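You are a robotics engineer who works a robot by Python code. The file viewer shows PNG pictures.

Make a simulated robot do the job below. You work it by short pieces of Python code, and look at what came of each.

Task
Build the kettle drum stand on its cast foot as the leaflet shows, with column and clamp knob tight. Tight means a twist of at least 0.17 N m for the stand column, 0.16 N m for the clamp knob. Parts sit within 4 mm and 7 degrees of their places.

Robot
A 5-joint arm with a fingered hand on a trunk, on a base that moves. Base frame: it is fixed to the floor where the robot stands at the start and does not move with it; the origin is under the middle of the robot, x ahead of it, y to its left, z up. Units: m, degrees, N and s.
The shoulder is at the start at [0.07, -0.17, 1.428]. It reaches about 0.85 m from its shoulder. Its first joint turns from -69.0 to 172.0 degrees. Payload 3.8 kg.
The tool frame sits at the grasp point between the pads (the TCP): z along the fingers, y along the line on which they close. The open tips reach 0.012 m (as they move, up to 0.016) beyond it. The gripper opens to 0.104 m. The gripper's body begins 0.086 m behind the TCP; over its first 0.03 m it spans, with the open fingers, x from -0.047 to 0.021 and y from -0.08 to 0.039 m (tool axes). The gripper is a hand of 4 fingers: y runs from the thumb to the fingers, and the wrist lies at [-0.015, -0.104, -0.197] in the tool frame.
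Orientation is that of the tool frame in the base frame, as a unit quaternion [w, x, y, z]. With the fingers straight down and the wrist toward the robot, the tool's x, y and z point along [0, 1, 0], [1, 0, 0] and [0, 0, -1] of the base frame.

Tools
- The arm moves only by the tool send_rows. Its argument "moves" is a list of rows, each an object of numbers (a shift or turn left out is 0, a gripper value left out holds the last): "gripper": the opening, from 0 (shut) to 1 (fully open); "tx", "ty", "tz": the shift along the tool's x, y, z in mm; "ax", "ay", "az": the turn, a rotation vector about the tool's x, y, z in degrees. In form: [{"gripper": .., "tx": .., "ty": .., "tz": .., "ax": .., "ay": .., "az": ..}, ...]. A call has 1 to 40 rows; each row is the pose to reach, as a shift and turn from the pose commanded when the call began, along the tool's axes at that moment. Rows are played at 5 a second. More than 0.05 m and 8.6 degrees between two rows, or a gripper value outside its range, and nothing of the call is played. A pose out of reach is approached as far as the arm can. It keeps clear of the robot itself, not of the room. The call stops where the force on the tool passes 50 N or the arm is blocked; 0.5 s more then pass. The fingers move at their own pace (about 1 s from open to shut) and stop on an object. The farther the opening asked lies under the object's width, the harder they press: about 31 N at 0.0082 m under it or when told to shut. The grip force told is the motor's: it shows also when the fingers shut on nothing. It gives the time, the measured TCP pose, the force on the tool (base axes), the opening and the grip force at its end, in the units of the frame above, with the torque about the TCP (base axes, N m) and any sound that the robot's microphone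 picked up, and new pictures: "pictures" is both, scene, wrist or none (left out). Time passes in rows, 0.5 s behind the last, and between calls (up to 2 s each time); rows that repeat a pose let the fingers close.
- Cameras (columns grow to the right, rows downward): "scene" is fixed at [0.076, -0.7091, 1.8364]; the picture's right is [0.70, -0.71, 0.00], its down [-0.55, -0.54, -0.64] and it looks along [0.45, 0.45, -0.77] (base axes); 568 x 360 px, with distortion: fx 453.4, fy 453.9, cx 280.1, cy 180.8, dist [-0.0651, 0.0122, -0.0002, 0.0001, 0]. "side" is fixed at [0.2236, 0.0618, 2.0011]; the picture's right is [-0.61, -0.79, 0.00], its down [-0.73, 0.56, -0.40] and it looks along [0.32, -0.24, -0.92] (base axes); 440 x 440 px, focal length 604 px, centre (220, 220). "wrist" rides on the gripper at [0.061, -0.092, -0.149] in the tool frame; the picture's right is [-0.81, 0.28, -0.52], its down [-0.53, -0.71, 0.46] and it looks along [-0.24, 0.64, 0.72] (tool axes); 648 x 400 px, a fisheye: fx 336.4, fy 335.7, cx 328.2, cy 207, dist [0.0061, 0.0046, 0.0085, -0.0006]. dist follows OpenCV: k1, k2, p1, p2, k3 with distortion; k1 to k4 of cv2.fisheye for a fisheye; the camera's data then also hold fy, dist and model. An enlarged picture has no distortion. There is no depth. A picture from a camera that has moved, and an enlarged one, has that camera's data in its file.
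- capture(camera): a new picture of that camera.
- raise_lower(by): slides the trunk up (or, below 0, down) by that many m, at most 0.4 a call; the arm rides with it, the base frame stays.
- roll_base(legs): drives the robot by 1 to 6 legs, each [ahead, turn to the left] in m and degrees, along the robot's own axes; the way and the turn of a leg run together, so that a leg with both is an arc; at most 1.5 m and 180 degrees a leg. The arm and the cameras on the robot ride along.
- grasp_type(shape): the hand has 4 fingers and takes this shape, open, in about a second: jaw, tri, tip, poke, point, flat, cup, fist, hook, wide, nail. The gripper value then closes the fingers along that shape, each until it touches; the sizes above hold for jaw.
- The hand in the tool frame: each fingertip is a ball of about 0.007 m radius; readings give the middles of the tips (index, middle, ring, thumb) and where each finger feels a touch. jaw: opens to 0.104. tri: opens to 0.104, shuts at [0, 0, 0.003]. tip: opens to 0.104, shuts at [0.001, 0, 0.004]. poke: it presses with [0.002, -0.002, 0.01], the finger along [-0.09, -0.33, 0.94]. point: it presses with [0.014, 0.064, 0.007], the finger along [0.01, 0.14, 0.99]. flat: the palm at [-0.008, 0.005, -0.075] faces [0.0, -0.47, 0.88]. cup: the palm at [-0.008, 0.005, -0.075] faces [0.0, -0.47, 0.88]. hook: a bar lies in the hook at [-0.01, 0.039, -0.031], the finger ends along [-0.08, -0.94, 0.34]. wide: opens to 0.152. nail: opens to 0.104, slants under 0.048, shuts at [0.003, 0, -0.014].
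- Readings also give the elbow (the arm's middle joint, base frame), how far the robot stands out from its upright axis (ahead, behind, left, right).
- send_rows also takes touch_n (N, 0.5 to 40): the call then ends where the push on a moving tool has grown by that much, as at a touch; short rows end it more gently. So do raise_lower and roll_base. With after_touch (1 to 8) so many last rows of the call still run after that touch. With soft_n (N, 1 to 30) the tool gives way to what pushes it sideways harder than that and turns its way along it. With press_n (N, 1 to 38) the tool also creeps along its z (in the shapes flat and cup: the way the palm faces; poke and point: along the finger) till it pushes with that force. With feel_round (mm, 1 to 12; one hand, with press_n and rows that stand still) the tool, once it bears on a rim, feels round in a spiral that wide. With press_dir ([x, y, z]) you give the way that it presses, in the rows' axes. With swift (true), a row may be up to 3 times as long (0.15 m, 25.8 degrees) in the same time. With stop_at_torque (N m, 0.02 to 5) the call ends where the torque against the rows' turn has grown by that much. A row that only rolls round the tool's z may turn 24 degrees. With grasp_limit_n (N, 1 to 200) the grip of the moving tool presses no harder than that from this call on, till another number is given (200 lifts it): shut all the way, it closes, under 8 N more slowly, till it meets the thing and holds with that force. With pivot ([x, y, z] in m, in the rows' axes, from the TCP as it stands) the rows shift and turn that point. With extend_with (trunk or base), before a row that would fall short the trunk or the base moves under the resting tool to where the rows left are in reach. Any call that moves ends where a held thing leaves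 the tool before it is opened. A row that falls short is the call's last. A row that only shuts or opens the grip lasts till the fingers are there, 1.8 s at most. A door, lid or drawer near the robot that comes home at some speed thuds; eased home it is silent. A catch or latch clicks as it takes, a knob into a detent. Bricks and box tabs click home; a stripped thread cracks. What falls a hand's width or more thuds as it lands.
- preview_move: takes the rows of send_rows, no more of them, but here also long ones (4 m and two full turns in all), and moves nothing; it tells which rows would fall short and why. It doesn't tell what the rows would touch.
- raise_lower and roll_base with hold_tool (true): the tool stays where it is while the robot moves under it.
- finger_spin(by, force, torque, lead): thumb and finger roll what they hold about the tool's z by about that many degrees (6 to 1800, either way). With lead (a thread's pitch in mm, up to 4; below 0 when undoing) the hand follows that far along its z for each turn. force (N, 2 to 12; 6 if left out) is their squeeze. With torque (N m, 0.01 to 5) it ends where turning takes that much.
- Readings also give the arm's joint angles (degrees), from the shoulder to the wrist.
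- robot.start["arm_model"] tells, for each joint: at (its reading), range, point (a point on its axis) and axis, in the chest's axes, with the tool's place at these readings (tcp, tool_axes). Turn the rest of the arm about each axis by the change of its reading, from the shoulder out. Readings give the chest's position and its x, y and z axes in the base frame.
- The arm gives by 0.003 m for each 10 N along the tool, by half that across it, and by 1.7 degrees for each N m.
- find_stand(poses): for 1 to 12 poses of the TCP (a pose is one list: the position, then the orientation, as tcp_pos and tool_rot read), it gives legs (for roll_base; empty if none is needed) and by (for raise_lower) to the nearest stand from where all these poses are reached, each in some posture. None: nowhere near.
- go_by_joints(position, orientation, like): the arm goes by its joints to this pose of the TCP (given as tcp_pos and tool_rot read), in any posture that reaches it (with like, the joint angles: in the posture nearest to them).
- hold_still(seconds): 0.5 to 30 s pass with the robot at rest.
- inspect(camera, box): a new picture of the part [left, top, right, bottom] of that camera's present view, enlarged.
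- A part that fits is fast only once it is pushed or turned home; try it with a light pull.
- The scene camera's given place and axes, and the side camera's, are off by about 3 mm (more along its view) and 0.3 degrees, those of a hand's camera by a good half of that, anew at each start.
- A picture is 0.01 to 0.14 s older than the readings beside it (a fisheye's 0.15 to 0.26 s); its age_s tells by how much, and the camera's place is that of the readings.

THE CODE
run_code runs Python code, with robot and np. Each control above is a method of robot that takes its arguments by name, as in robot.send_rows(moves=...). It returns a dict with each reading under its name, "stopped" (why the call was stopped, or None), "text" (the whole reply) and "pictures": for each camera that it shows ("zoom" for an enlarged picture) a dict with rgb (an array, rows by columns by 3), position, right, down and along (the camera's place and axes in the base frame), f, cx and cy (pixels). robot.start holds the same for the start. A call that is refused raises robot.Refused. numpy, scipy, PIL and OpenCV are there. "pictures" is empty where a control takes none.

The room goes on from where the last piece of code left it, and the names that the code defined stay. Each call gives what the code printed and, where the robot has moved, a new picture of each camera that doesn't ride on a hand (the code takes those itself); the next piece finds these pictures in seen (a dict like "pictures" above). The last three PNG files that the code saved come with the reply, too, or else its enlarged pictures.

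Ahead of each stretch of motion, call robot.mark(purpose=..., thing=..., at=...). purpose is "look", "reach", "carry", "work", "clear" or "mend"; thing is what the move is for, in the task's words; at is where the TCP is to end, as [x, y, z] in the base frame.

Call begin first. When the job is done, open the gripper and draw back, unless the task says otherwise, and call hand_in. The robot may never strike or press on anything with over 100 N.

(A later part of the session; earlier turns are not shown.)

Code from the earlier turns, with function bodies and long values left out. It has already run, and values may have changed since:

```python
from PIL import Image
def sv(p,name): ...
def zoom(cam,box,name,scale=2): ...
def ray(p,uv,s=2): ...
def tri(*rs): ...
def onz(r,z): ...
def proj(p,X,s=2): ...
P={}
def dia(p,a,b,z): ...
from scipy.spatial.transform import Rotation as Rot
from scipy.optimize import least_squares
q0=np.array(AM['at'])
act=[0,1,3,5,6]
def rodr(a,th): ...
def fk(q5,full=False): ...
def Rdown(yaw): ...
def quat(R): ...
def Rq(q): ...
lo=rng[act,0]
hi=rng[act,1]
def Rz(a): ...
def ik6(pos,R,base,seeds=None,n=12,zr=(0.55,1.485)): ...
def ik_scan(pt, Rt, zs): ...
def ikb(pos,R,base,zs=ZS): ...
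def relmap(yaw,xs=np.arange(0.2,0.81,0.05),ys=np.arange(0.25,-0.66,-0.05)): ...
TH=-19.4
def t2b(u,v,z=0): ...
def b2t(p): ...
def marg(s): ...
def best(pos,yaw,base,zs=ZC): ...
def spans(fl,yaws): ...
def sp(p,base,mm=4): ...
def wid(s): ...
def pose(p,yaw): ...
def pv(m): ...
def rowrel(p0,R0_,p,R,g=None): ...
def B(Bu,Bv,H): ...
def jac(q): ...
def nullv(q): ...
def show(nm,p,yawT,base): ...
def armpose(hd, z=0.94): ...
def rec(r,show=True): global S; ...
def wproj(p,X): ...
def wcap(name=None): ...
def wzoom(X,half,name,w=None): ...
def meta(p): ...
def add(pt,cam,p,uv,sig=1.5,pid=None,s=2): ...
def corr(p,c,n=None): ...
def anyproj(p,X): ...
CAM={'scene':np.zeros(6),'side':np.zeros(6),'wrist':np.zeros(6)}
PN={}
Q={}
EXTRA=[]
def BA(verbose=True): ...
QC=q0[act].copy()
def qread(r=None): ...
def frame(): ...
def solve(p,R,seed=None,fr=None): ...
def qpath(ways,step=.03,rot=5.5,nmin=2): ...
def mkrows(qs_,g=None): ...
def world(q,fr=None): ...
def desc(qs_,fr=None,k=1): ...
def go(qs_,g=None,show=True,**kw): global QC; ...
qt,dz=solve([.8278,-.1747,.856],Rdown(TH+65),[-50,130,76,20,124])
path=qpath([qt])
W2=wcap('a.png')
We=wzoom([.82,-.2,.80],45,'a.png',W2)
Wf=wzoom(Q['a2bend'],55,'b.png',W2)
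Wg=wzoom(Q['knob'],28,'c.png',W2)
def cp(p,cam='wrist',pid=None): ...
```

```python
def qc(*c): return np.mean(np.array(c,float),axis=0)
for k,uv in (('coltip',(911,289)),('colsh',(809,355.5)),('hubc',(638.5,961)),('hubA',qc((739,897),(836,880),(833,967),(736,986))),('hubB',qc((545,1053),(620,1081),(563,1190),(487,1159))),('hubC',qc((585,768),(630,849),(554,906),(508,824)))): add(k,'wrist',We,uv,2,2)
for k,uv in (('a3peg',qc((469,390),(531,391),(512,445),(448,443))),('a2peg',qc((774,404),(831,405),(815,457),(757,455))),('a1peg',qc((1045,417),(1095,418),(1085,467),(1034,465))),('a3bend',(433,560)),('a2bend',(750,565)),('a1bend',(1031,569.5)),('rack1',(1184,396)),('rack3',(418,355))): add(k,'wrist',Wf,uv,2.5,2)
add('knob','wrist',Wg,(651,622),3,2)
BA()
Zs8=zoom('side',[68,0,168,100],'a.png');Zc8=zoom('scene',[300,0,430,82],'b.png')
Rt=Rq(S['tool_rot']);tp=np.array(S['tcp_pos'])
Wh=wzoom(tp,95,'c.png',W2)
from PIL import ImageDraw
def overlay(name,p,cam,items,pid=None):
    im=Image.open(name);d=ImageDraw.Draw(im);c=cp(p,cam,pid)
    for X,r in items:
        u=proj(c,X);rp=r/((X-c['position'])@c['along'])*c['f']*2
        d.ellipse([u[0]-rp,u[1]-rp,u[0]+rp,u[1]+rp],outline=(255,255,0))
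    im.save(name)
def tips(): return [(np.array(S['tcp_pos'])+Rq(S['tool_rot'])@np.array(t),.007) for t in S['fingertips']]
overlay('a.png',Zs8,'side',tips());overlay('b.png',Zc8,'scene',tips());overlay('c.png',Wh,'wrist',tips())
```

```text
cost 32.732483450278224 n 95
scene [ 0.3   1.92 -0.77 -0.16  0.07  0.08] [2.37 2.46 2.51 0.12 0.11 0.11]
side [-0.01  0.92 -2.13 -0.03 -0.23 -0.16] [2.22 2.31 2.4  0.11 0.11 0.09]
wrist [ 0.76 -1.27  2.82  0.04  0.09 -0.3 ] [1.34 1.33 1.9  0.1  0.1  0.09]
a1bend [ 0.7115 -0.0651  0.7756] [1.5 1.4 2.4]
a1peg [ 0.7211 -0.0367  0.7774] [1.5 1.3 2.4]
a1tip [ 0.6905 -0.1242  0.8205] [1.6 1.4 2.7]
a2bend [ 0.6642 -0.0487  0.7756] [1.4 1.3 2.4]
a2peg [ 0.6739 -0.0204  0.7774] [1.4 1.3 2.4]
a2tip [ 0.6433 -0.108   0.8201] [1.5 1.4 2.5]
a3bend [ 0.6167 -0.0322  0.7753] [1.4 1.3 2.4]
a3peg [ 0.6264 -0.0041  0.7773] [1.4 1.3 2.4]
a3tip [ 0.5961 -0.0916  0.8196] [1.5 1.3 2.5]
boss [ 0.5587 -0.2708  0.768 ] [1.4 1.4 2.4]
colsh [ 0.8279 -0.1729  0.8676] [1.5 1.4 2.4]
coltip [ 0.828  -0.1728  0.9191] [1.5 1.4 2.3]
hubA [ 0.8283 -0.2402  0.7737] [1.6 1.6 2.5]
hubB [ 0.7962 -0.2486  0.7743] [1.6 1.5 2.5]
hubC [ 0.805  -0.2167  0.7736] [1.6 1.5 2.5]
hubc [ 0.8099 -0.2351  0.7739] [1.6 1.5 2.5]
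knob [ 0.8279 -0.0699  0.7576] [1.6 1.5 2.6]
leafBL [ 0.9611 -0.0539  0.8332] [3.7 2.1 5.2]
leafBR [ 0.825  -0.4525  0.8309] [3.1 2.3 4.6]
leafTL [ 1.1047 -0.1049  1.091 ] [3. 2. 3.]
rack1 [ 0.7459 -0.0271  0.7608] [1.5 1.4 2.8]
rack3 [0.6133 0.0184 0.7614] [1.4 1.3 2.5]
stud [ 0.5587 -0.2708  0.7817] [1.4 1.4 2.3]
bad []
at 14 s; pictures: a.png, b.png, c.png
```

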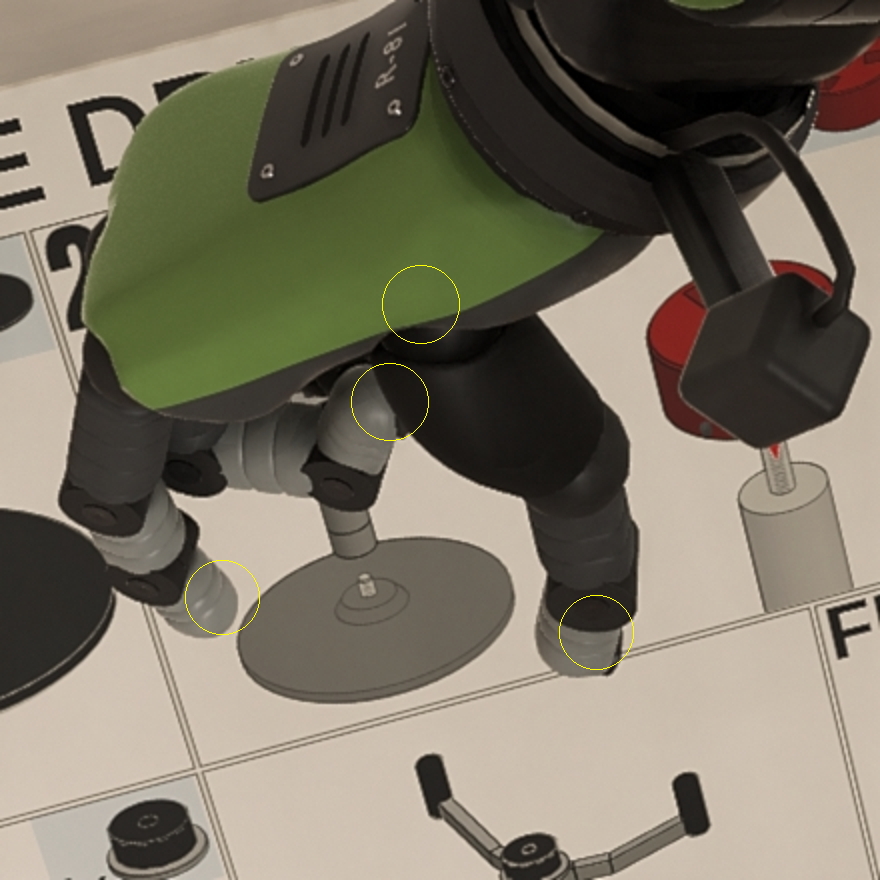

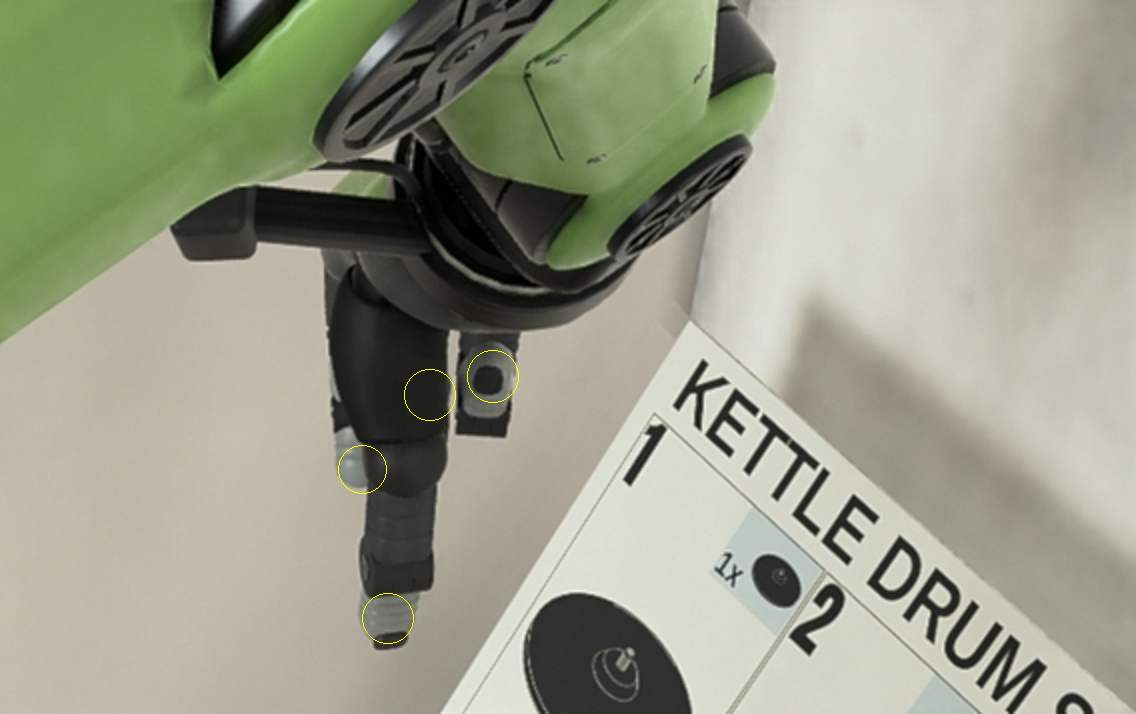

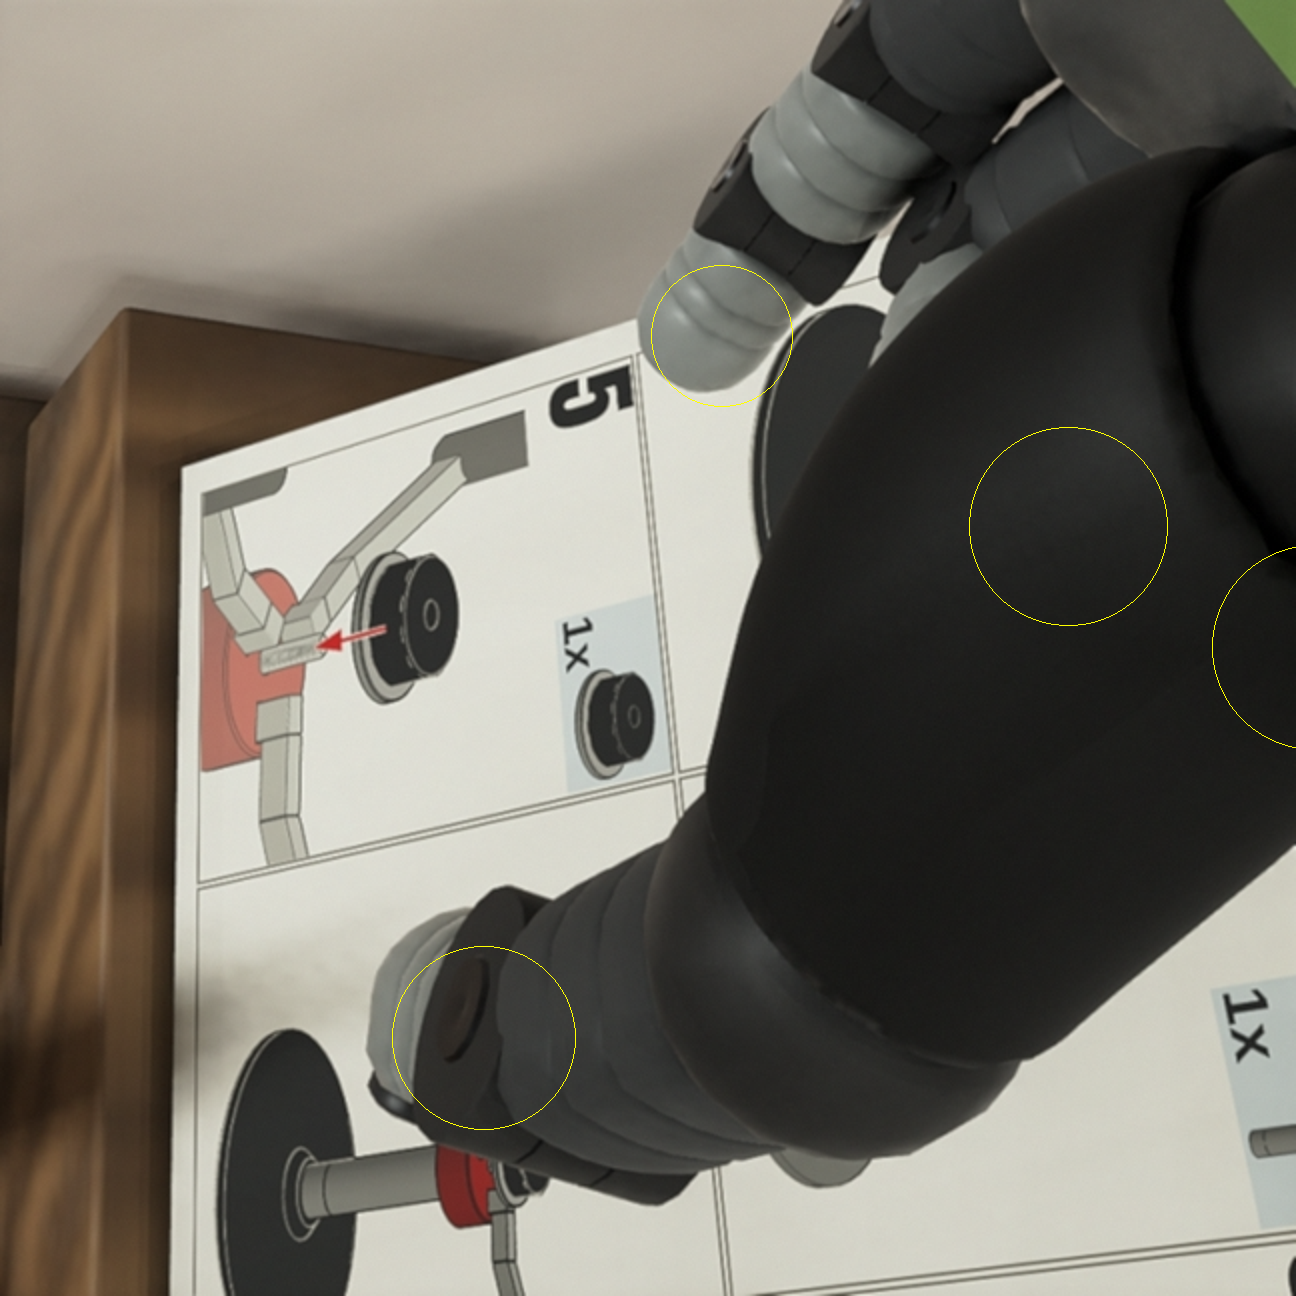

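```python
def addtip(name,X,obs,sd=0.0006):
    P[name]=np.array(X);X0=np.array(X)
    EXTRA.append(lambda C,N,XX,n=name,X0=X0:(XX[n]-X0)/sd)
    for o in obs: add(name,*o)
T=tips()
addtip('ix2',T[0][0],[('wrist',Wh,(709,322),5,2),('side',Zs8,(201,600),4),('scene',Zc8,(358,466),4)])
addtip('th2',T[3][0],[('wrist',Wh,(458,1005),14,2),('side',Zs8,(577,633),4),('scene',Zc8,(388,620),3)])
r=rec(robot.raise_lower(by=-0.262))
W3=wcap('a.png')
Wi=wzoom([.828,-.173,.88],70,'b.png',W3)
Zs9=zoom('side',[95,110,195,210],'c.png')
for k in ('coltip','colsh'): print(k,proj(cp(Wi),Q[k]))
```

```text
time: 17.4
tcp_pos: [0.8309, -0.1755, 0.922]
tool_rot: [-0.001, 0.379, 0.926, 0.001]
contact_force: [0.3, 1.0, -0.6]
wrist_torque: [0.0, 0.01, 0.01]
grip_width: 0.0566
gripper_force: 0.0
shape: tip
fingertips: [[0.0001, 0.0353, 0.0039], [-0.0093, -0.0036, -0.0468], [-0.025, -0.0076, -0.0551], [0.0002, -0.0369, 0.0023]]
joint angles: [-50.1, 129.5, 0.0, 74.5, 0.0, 20.0, 125.1]
elbow: [0.5451, -0.3406, 1.2789]
trunk travel left (down, up): [-0.619, 0.321]
robot x, y, heading: [0.0719, -0.1751, 39.9]
stands out: [0.633, 0.272, 0.309, 0.567]
chest position: [0.0735, -0.1727, 1.1635]
chest axes: [[0.768, 0.6404, -0.0001], [-0.6404, 0.768, 0.0002], [0.0002, -0.0001, 1.0]]
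coltip [918.5553 452.547 ]
colsh [601.0115 663.4149]
at 17 s; pictures: scene, side, a.png, b.png, c.png
```

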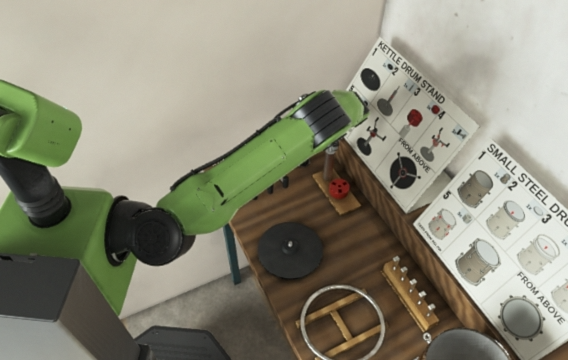

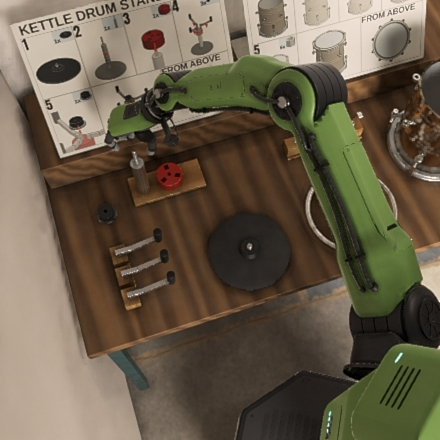

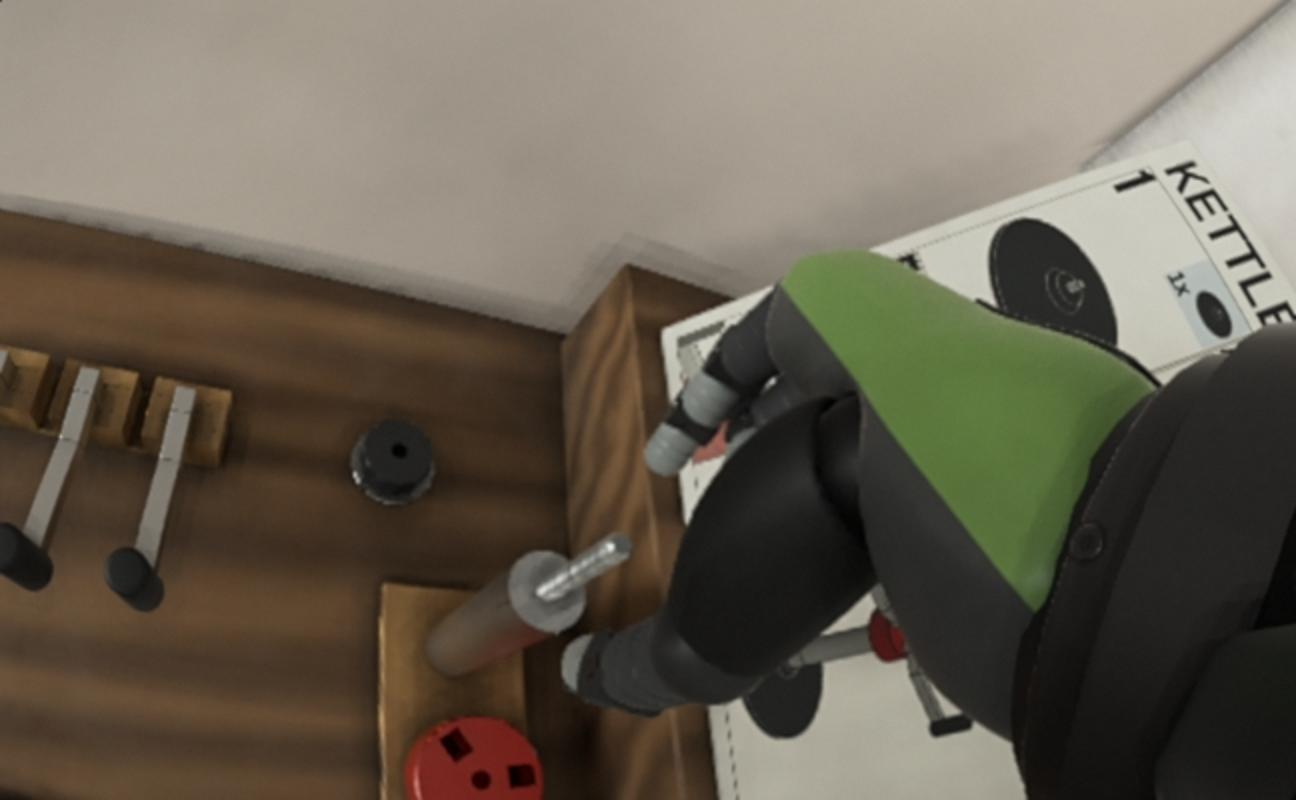

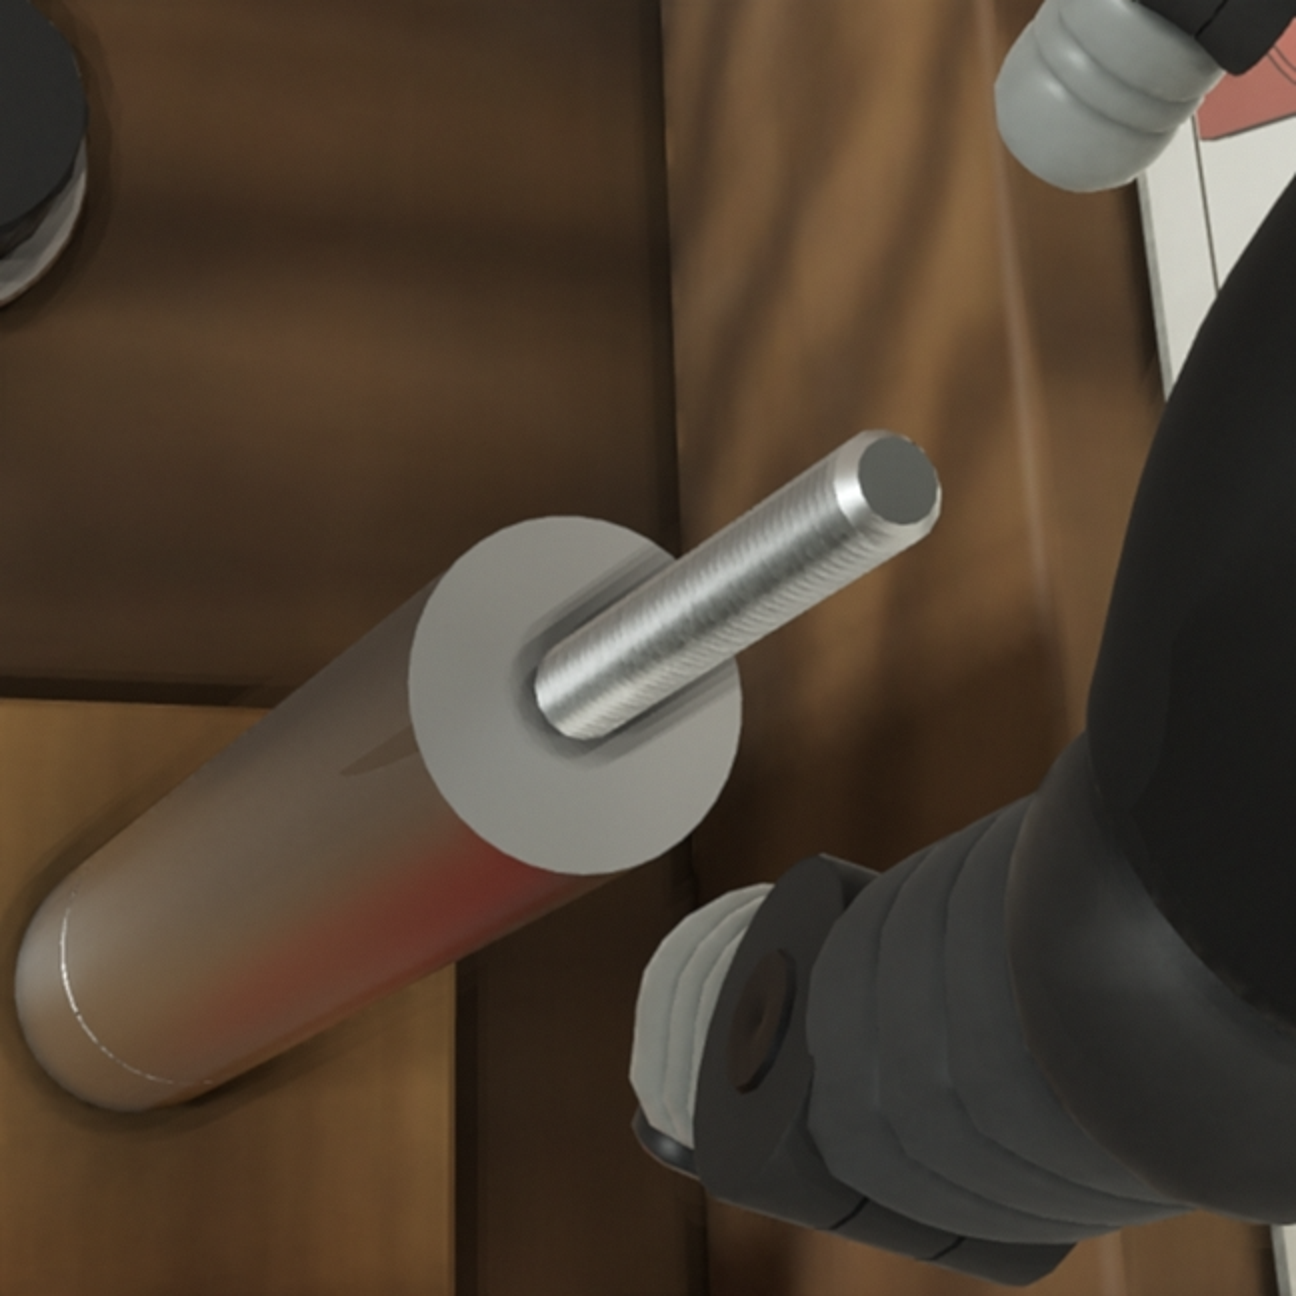

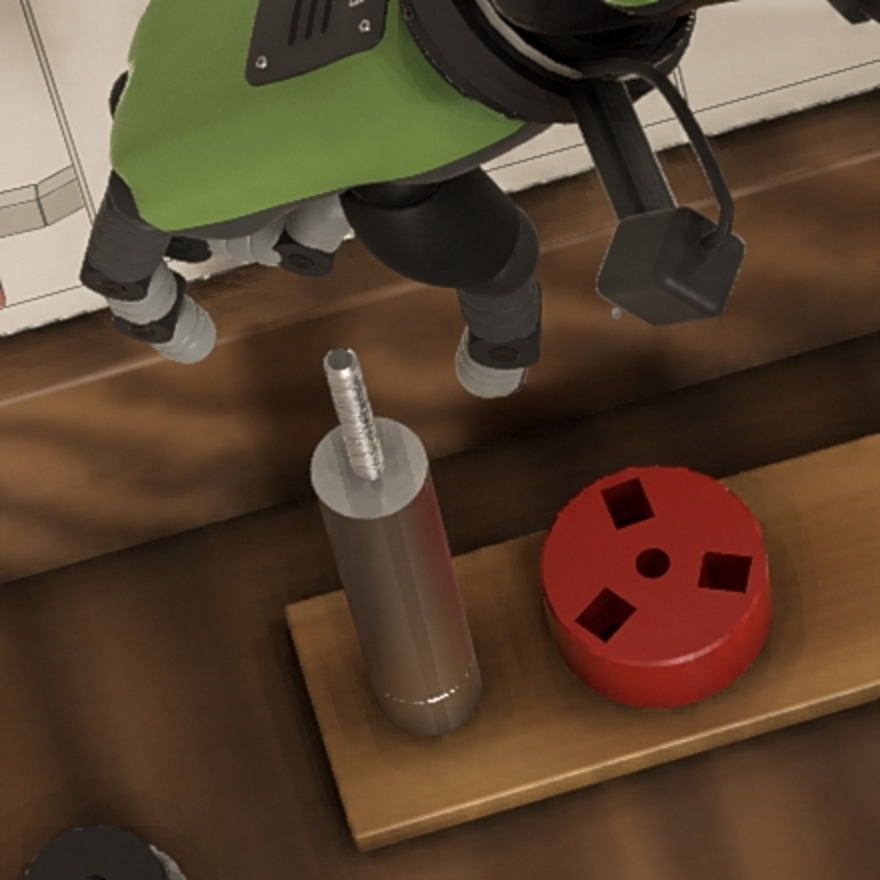

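```python
Wj=wzoom(Q['knob'],40,'a.png',W3);Wk=wzoom(Q['hubc'],45,'b.png',W3);Wl=wzoom(Q['a1peg'],55,'c.png',W3)
add('coltip','wrist',Wi,(898,480),2,3);add('colsh','wrist',Wi,(575.5,695),2,3)
T=tips()
addtip('ix3',T[0][0],[('wrist',Wi,(1090,100),6,3),('side',Zs9,(186,334),3)])
addtip('th3',T[3][0],[('side',Zs9,(489,365),3)])
print(proj(cp(Wj),Q['knob']));
for k in ('hubc','hubA','hubC'): print(k,proj(cp(Wk),Q[k]))
for k in ('a1peg','a1bend','rack1','a2peg'): print(k,proj(cp(Wl),Q[k]))
```

```text
[650.5137 660.6555]
hubc [ 637.8408 1040.5654]
hubA [888.242  990.3954]
hubC [501.5619 807.6562]
a1peg [721.422  663.0656]
a1bend [639.9038 911.178 ]
rack1 [976.562  641.1454]
a2peg [101.9235 567.8538]
at 17 s; pictures: a.png, b.png, c.png
```

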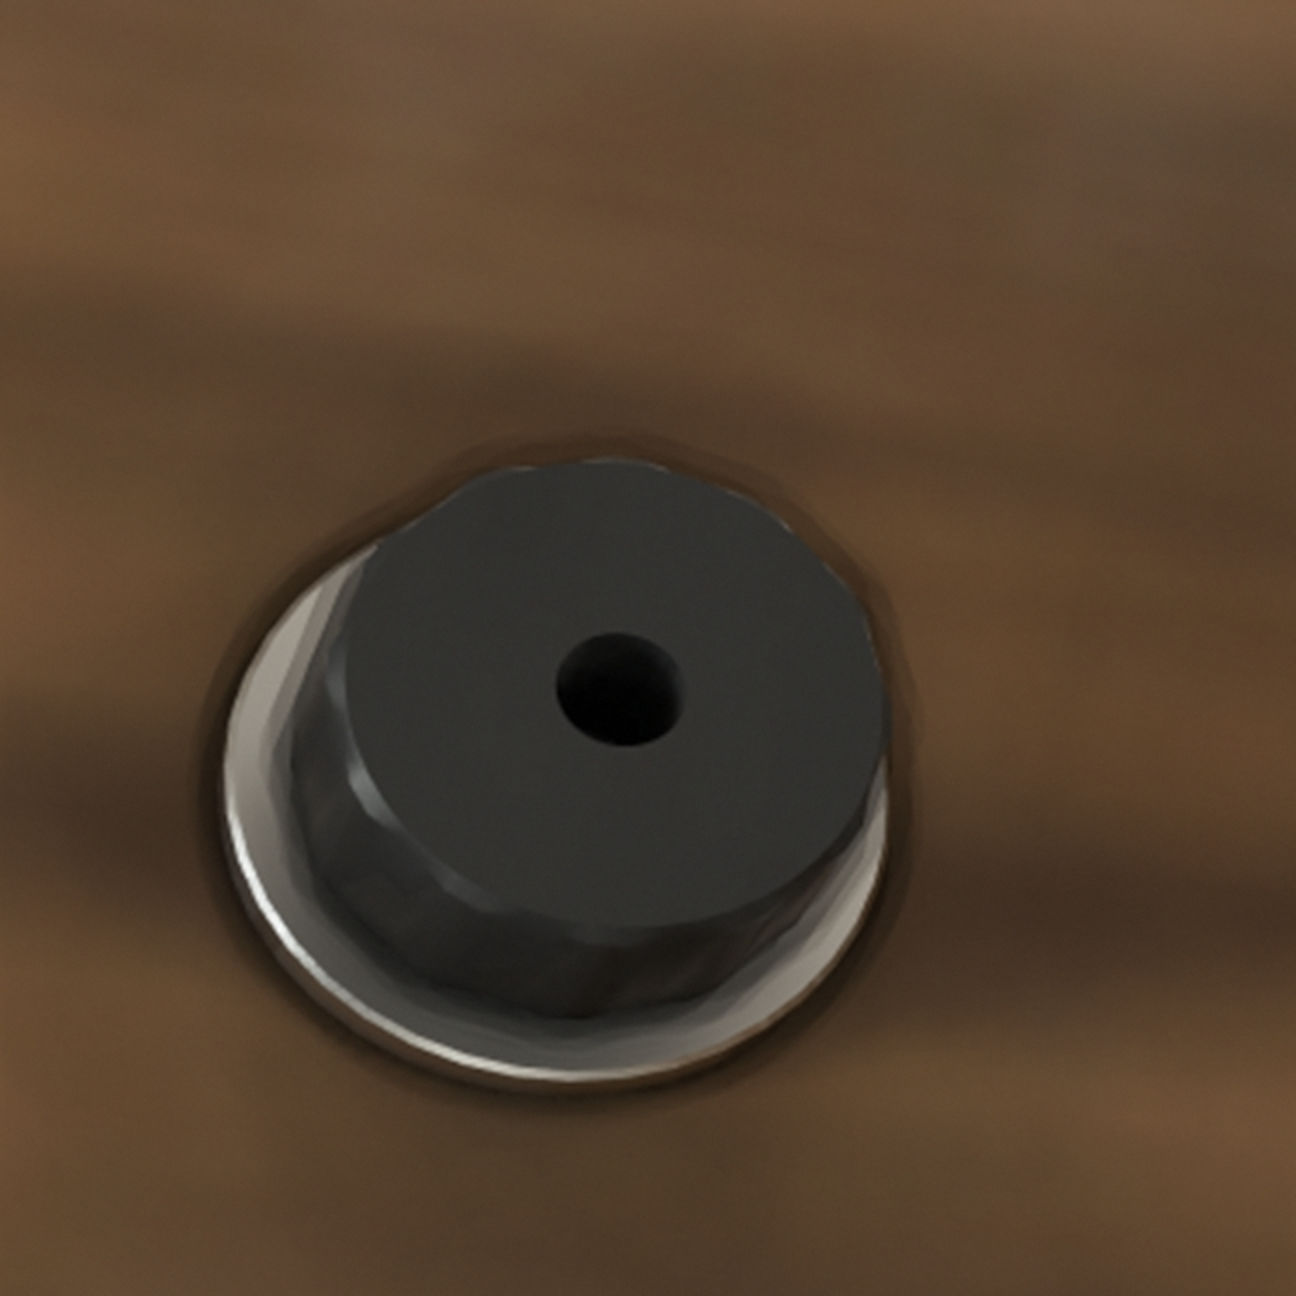

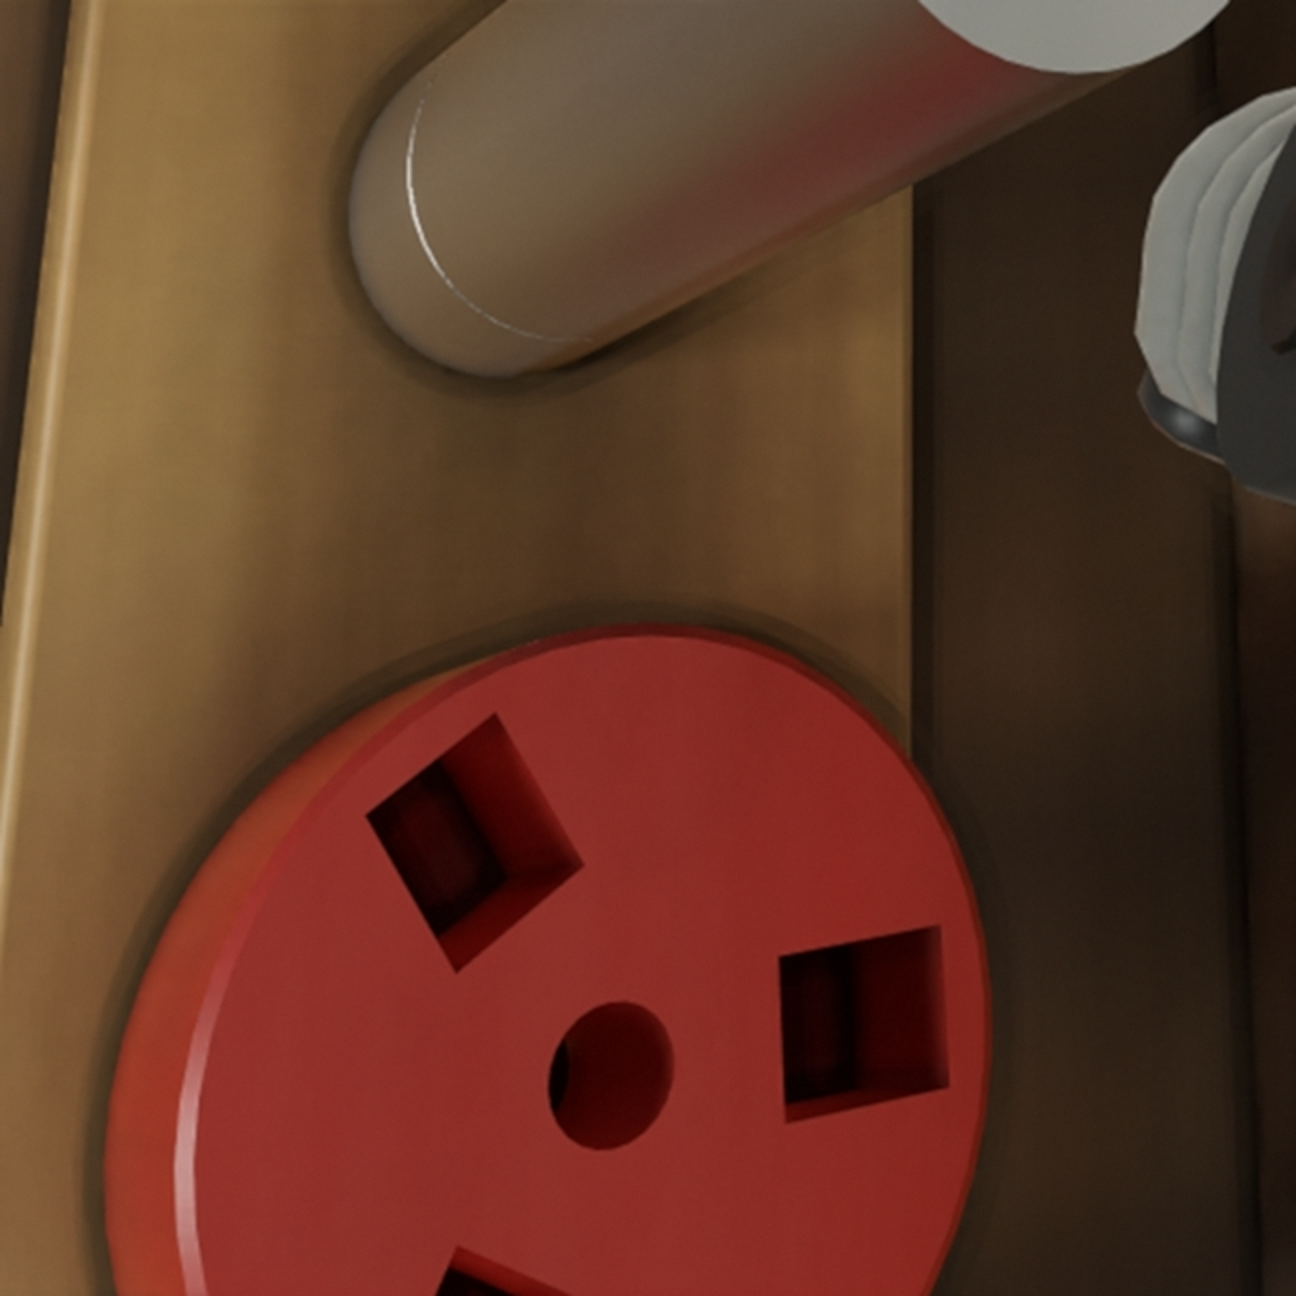

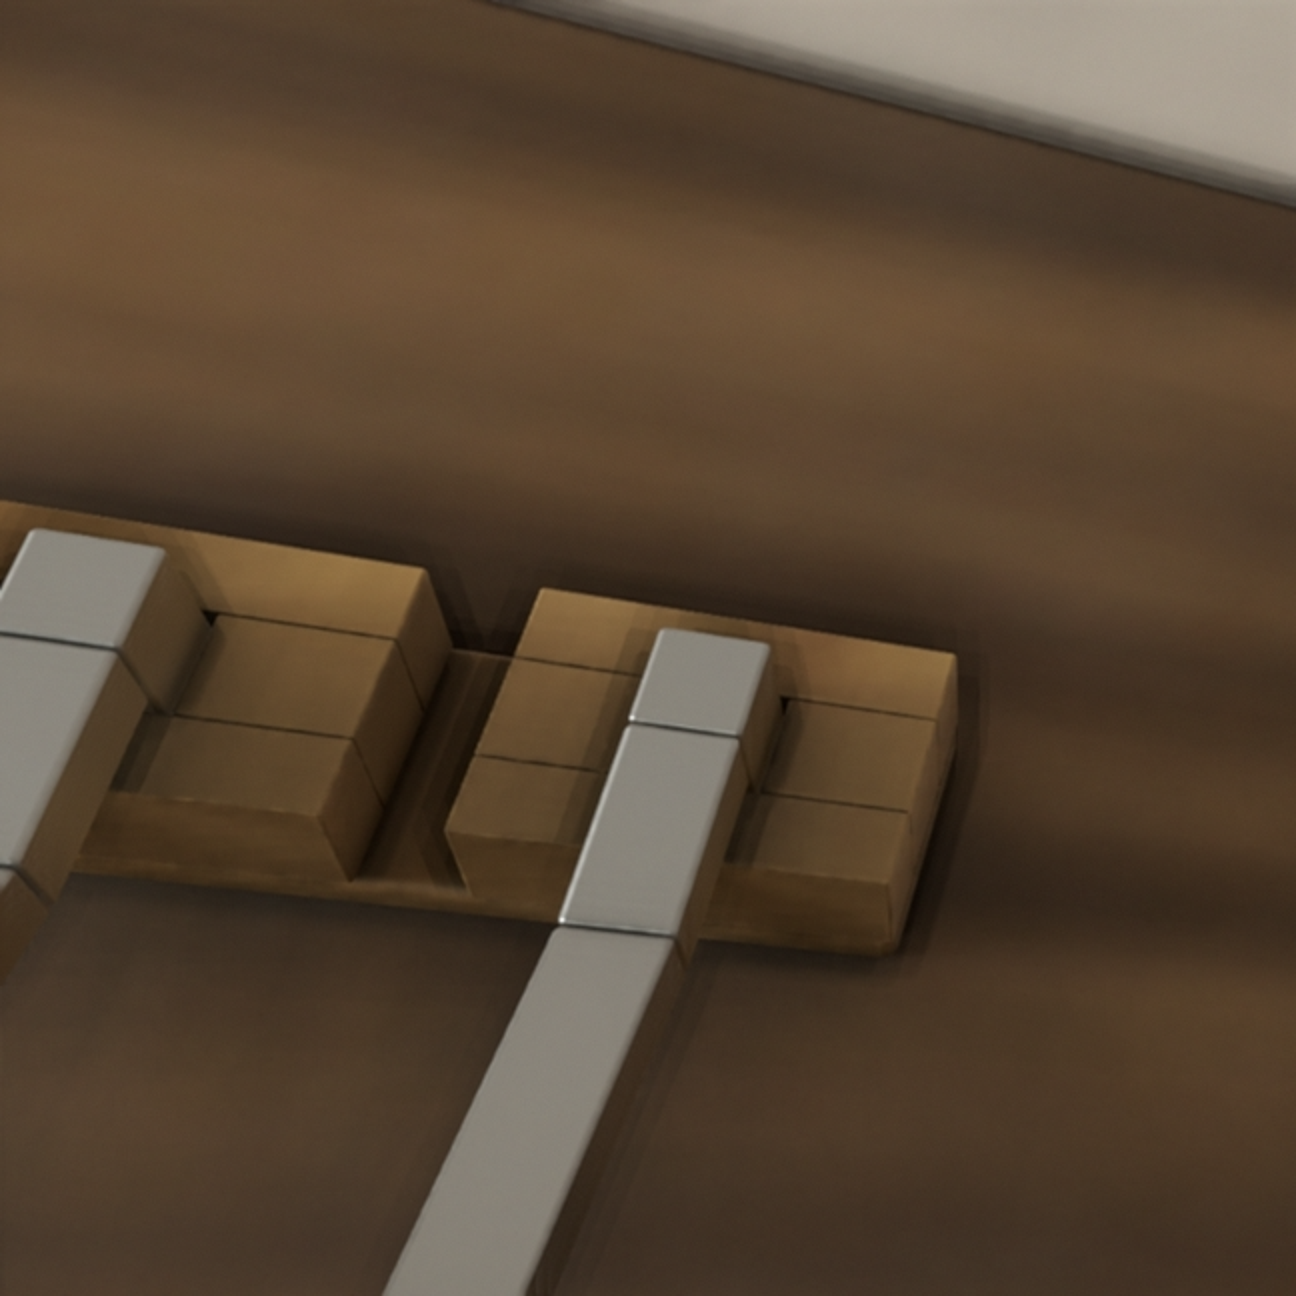

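```python
def diag(a,b,c,d):
    h=lambda p:np.r_[p,1.]
    x=np.cross(np.cross(h(a),h(c)),np.cross(h(b),h(d)));return x[:2]/x[2]
add('knob','wrist',Wj,(620.5,689),3,3)
sA=[(779,957),(941,925),(949,1087),(786,1123)];sC=[(496,712),(584,865),(457,973),(366,816)]
add('hubc','wrist',Wk,(611.5,1076),3,3);add('hubA','wrist',Wk,diag(*sA),3,3);add('hubC','wrist',Wk,diag(*sC),3,3)
pg=[(661,629),(770,643),(740,737),(628,722)]
add('a1peg','wrist',Wl,diag(*pg),3,3);add('a1bend','wrist',Wl,(618,931),3,3);add('rack1','wrist',Wl,(957,653),3,3)
SN=np.array([.5,.5,.5,.08,.08,.08])
BA();print(PN)
def totool(X): return Rq(S['tool_rot']).T@(np.array(X)-np.array(S['tcp_pos']))
print('col in tool',totool(Q['coltip']),totool(Q['colsh']))
for nm,pp,cs,z in (('A',Wk,sA,Q['hubc'][2]),('C',Wk,sC,Q['hubc'][2]),('peg',Wl,pg,Q['a1peg'][2])):
    X=[onz(ray(cp(pp,'wrist',3),c),z) for c in cs];print(nm,[round(float(np.linalg.norm(X[i]-X[i-1]))*1000,2) for i in range(4)])
print([np.linalg.norm(Q['hub'+k]-Q['hubc']) for k in 'ABC'],[np.degrees(np.arctan2(*(Q['hub'+k]-Q['hubc'])[[1,0]]))-TH for k in 'ABC'])
```

```text
cost 56.06226644048572 n 131
scene [-0.38  1.18 -2.13 -0.21  0.07  0.25] [2.   2.21 1.98 0.1  0.09 0.1 ]
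side [ 1.72  0.38 -2.19 -0.07 -0.2  -0.01] [1.88 1.94 1.9  0.09 0.09 0.08]
wrist [ 1.8  -1.54  0.27 -0.07  0.05 -0.13] [0.59 0.62 1.09 0.08 0.08 0.09]
a1bend [ 0.7092 -0.0667  0.7782] [0.8 0.6 1.3]
a1peg [ 0.7189 -0.0384  0.7802] [0.8 0.6 1.3]
a1tip [ 0.6881 -0.1257  0.8231] [1.1 0.7 1.8]
a2bend [ 0.662  -0.0502  0.7785] [0.8 0.6 1.3]
a2peg [ 0.6717 -0.022   0.7803] [0.8 0.6 1.3]
a2tip [ 0.641  -0.1094  0.8229] [1.  0.7 1.6]
a3bend [ 0.6146 -0.0337  0.7784] [0.8 0.6 1.3]
a3peg [ 0.6245 -0.0056  0.7802] [0.8 0.6 1.3]
a3tip [ 0.594  -0.0929  0.8225] [1.  0.7 1.6]
boss [ 0.5563 -0.2716  0.7707] [0.9 0.7 1.5]
colsh [ 0.8255 -0.1747  0.869 ] [0.7 0.5 1.1]
coltip [ 0.8256 -0.1746  0.9215] [0.7 0.4 1. ]
hubA [ 0.8253 -0.2418  0.7761] [0.9 0.6 1.4]
hubB [ 0.7933 -0.2502  0.7768] [0.9 0.6 1.4]
hubC [ 0.8022 -0.2183  0.7762] [0.9 0.6 1.4]
hubc [ 0.8069 -0.2367  0.7764] [0.9 0.6 1.4]
ix2 [ 0.8547 -0.1513  1.1802] [0.5 0.4 0.5]
ix3 [ 0.8558 -0.1507  0.9183] [0.5 0.4 0.5]
knob [ 0.8253 -0.0718  0.7603] [0.8 0.6 1.4]
leafBL [ 0.9585 -0.0562  0.8355] [3.4 1.6 4.7]
leafBR [ 0.8216 -0.4537  0.833 ] [2.8 1.7 4.1]
leafTL [ 1.1023 -0.1077  1.0921] [2.6 1.2 2.1]
rack1 [ 0.7436 -0.0288  0.7641] [0.8 0.7 1.5]
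rack3 [0.6113 0.0169 0.7645] [0.8 0.8 1.5]
stud [ 0.5563 -0.2716  0.7845] [0.9 0.7 1.3]
th2 [ 0.804  -0.2028  1.1815] [0.5 0.5 0.5]
th3 [ 0.8047 -0.2018  0.9196] [0.5 0.5 0.6]
bad []
{0: array([ 0.087 ,  0.1327,  0.1572, -0.0513,  0.0378, -0.0173]), 1: array([-0.239 , -0.2674, -0.2372,  0.0752, -0.0798, -0.0218]), 2: array([-0.0817,  0.686 , -0.0007, -0.1044, -0.007 , -0.0034]), 3: array([ 0.3892, -0.6844,  0.088 ,  0.0657,  0.0596,  0.0125])}
col in tool [ 0.0044 -0.003   0.0005] [ 0.0043 -0.0033  0.053 ]
A [10.65, 12.76, 10.68, 12.62]
C [10.75, 12.66, 10.65, 12.67]
peg [12.02, 9.69, 12.33, 9.75]
[np.float64(0.019099213039723353), np.float64(0.01919664617925141), np.float64(0.01898877816135363)] [np.float64(3.9504208314361673), np.float64(-115.9654059001762), np.float64(123.93000414922247)]
at 17 s; pictures: none, as the robot has not moved
```

```python
Rg=Rdown(TH+65)
tgt=np.r_[Q['colsh'][:2],0.863]-Rg@np.array([.0023,-.0004,0])
qt,dz=solve(tgt,Rg);print(qt,dz)
qs_=qpath([qt]);rows=mkrows(qs_,.45)
pc,Rc=fk(QC);pe,Re=fk(qt)
for d in (.008,.018,.028): rows.append(rowrel(pc,Rc,pe-[0,0,d],Re,.45))
robot.mark(purpose='reach',thing='stand column',at=[float(x) for x in tgt])
r=rec(robot.send_rows(moves=rows));print(tgt,qt)
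```

```text
[-50.2913 129.1889  75.6038  18.8902 124.6733] -0.05409854561992364
time: 18.9
tcp_pos: [0.825, -0.1761, 0.915]
tool_rot: [-0.001, 0.379, 0.925, 0.001]
contact_force: [0.1, -0.5, -0.8]
wrist_torque: [-0.01, -0.01, 0.0]
grip_width: 0.0454
gripper_force: 0.1
shape: tip
fingertips: [[0.0001, 0.0309, 0.0043], [-0.0093, -0.0036, -0.0468], [-0.025, -0.0076, -0.0551], [0.0001, -0.0319, 0.0031]]
joint angles: [-50.2, 129.0, 0.0, 76.0, 0.0, 18.4, 124.6]
elbow: [0.5478, -0.3481, 1.2787]
out of reach, approached as far as the arm can: row 3 (row 3: the arm can't take that pose from this posture; short by 0.006 m and 0.0 degrees)
joints allow a turn about the tool's z of: [0.0, 0.0]
trunk travel left (down, up): [-0.619, 0.321]
robot x, y, heading: [0.0719, -0.1751, 39.9]
stands out: [0.625, 0.272, 0.309, 0.564]
chest position: [0.0736, -0.1727, 1.1635]
chest axes: [[0.768, 0.6404, -0.0001], [-0.6404, 0.768, 0.0003], [0.0002, -0.0002, 1.0]]
[ 0.8274 -0.176   0.863 ] [-50.2913 129.1889  75.6038  18.8902 124.6733]
at 19 s; pictures: scene, side
```

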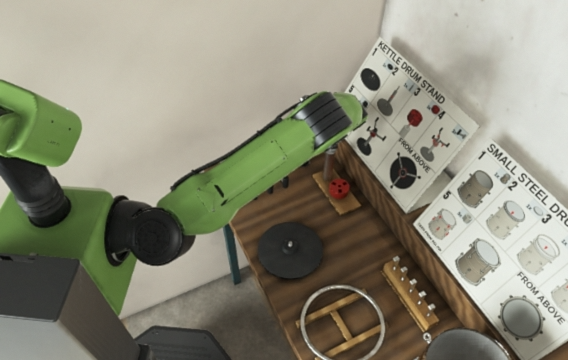

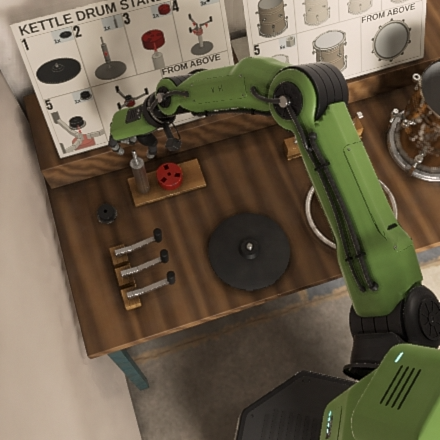

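```python
for d in (20,-20): print(d,robot.preview_move(moves=[{'tz':d}])['text'])
print(robot.preview_move(moves=[{'tz':0}])['text'])
print([np.round(t[0],4) for t in tips()])
def reachlim(key='tz',sg=1):
    a,b=0,16
    for _ in range(7):
        m=(a+b)/2
        if pv([{key:sg*m}]).startswith('every'): a=m
        else: b=m
    return a
print(reachlim('tz',1),reachlim('tz',-1))
print(nullv(qread()))
```

```text
20 would fall short: row 1 (row 1: the arm can't take that pose from this posture; short by 0.017 m and 0.0 degrees; no clear posture reaches the last pose from here; with extend_with the robot looks for a place from which the rows are in reach)
fingertips at the last pose, as now bent (base frame): [[0.846, -0.154, 0.891], [0.828, -0.186, 0.942], [0.838, -0.199, 0.95], [0.802, -0.199, 0.892]]
-20 would fall short: row 1 (row 1: the arm can't take that pose from this posture; short by 0.017 m and 0.0 degrees; no clear posture reaches the last pose from here; with extend_with the robot looks for a place from which the rows are in reach)
fingertips at the last pose, as now bent (base frame): [[0.846, -0.154, 0.931], [0.828, -0.186, 0.982], [0.838, -0.199, 0.99], [0.802, -0.199, 0.932]]
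every row is in reach
fingertips at the last pose, as now bent (base frame): [[0.846, -0.154, 0.911], [0.828, -0.186, 0.962], [0.838, -0.199, 0.97], [0.802, -0.199, 0.912]]
[array([ 0.8466, -0.154 ,  0.9107]), array([ 0.8292, -0.1853,  0.9618]), array([ 0.8375, -0.1992,  0.97  ]), array([ 0.8025, -0.1988,  0.9119])]
7.25 7.25
[-0.7911  0.239   0.5631 -3.2785  1.5143 -2.2031]
at 19 s; pictures: scene, side
```

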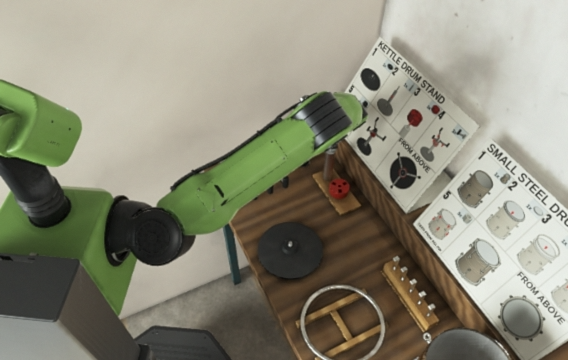

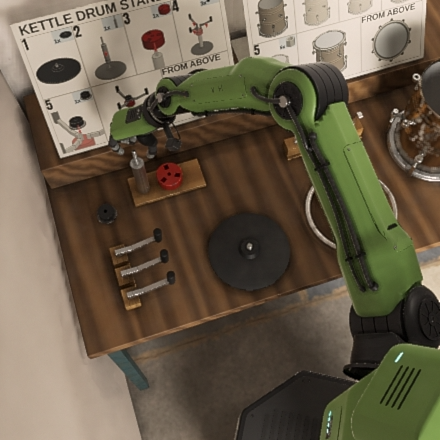

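```python
QC=qread().astype(float)
qt,dz=solve(tgt,Rg);print(qt,dz)
r=go(qpath([qt]),show=False);print(S['tcp_pos'],tgt)
r=rec(robot.raise_lower(by=float(tgt[2]-S['tcp_pos'][2]),touch_n=4))
W4=wcap();Wm=wzoom(S['tcp_pos'],80,'a.png',W4)
Zs10=zoom('side',[100,120,180,200],'b.png')
print(totool(Q['colsh']),proj(cp(Wm),Q['colsh']))
```

```text
[-50.2764 129.3354  75.0914  19.412  124.8202] -0.05537434901323356
[0.8269, -0.1763, 0.9179] [ 0.8274 -0.176   0.863 ]
time: 23.5
tcp_pos: [0.8275, -0.1764, 0.8635]
tool_rot: [-0.002, 0.381, 0.925, -0.003]
contact_force: [0.4, 0.2, 0.1]
wrist_torque: [0.04, -0.02, -0.02]
grip_width: 0.0454
gripper_force: 0.0
shape: tip
fingertips: [[0.0001, 0.0309, 0.0043], [-0.0093, -0.0036, -0.0468], [-0.025, -0.0076, -0.0551], [0.0001, -0.0319, 0.0031]]
joint angles: [-50.9, 129.5, 0.0, 75.1, 0.0, 19.2, 125.2]
elbow: [0.5486, -0.3389, 1.2261]
trunk travel left (down, up): [-0.564, 0.376]
robot x, y, heading: [0.0719, -0.1751, 39.9]
stands out: [0.627, 0.272, 0.309, 0.564]
chest position: [0.0743, -0.1731, 1.1126]
chest axes: [[0.768, 0.6404, -0.0001], [-0.6404, 0.768, 0.0002], [0.0002, -0.0001, 1.0]]
[ 0.0026 -0.0002 -0.0055] [631.9594 592.8495]
at 24 s; pictures: scene, side, a.png, b.png
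```

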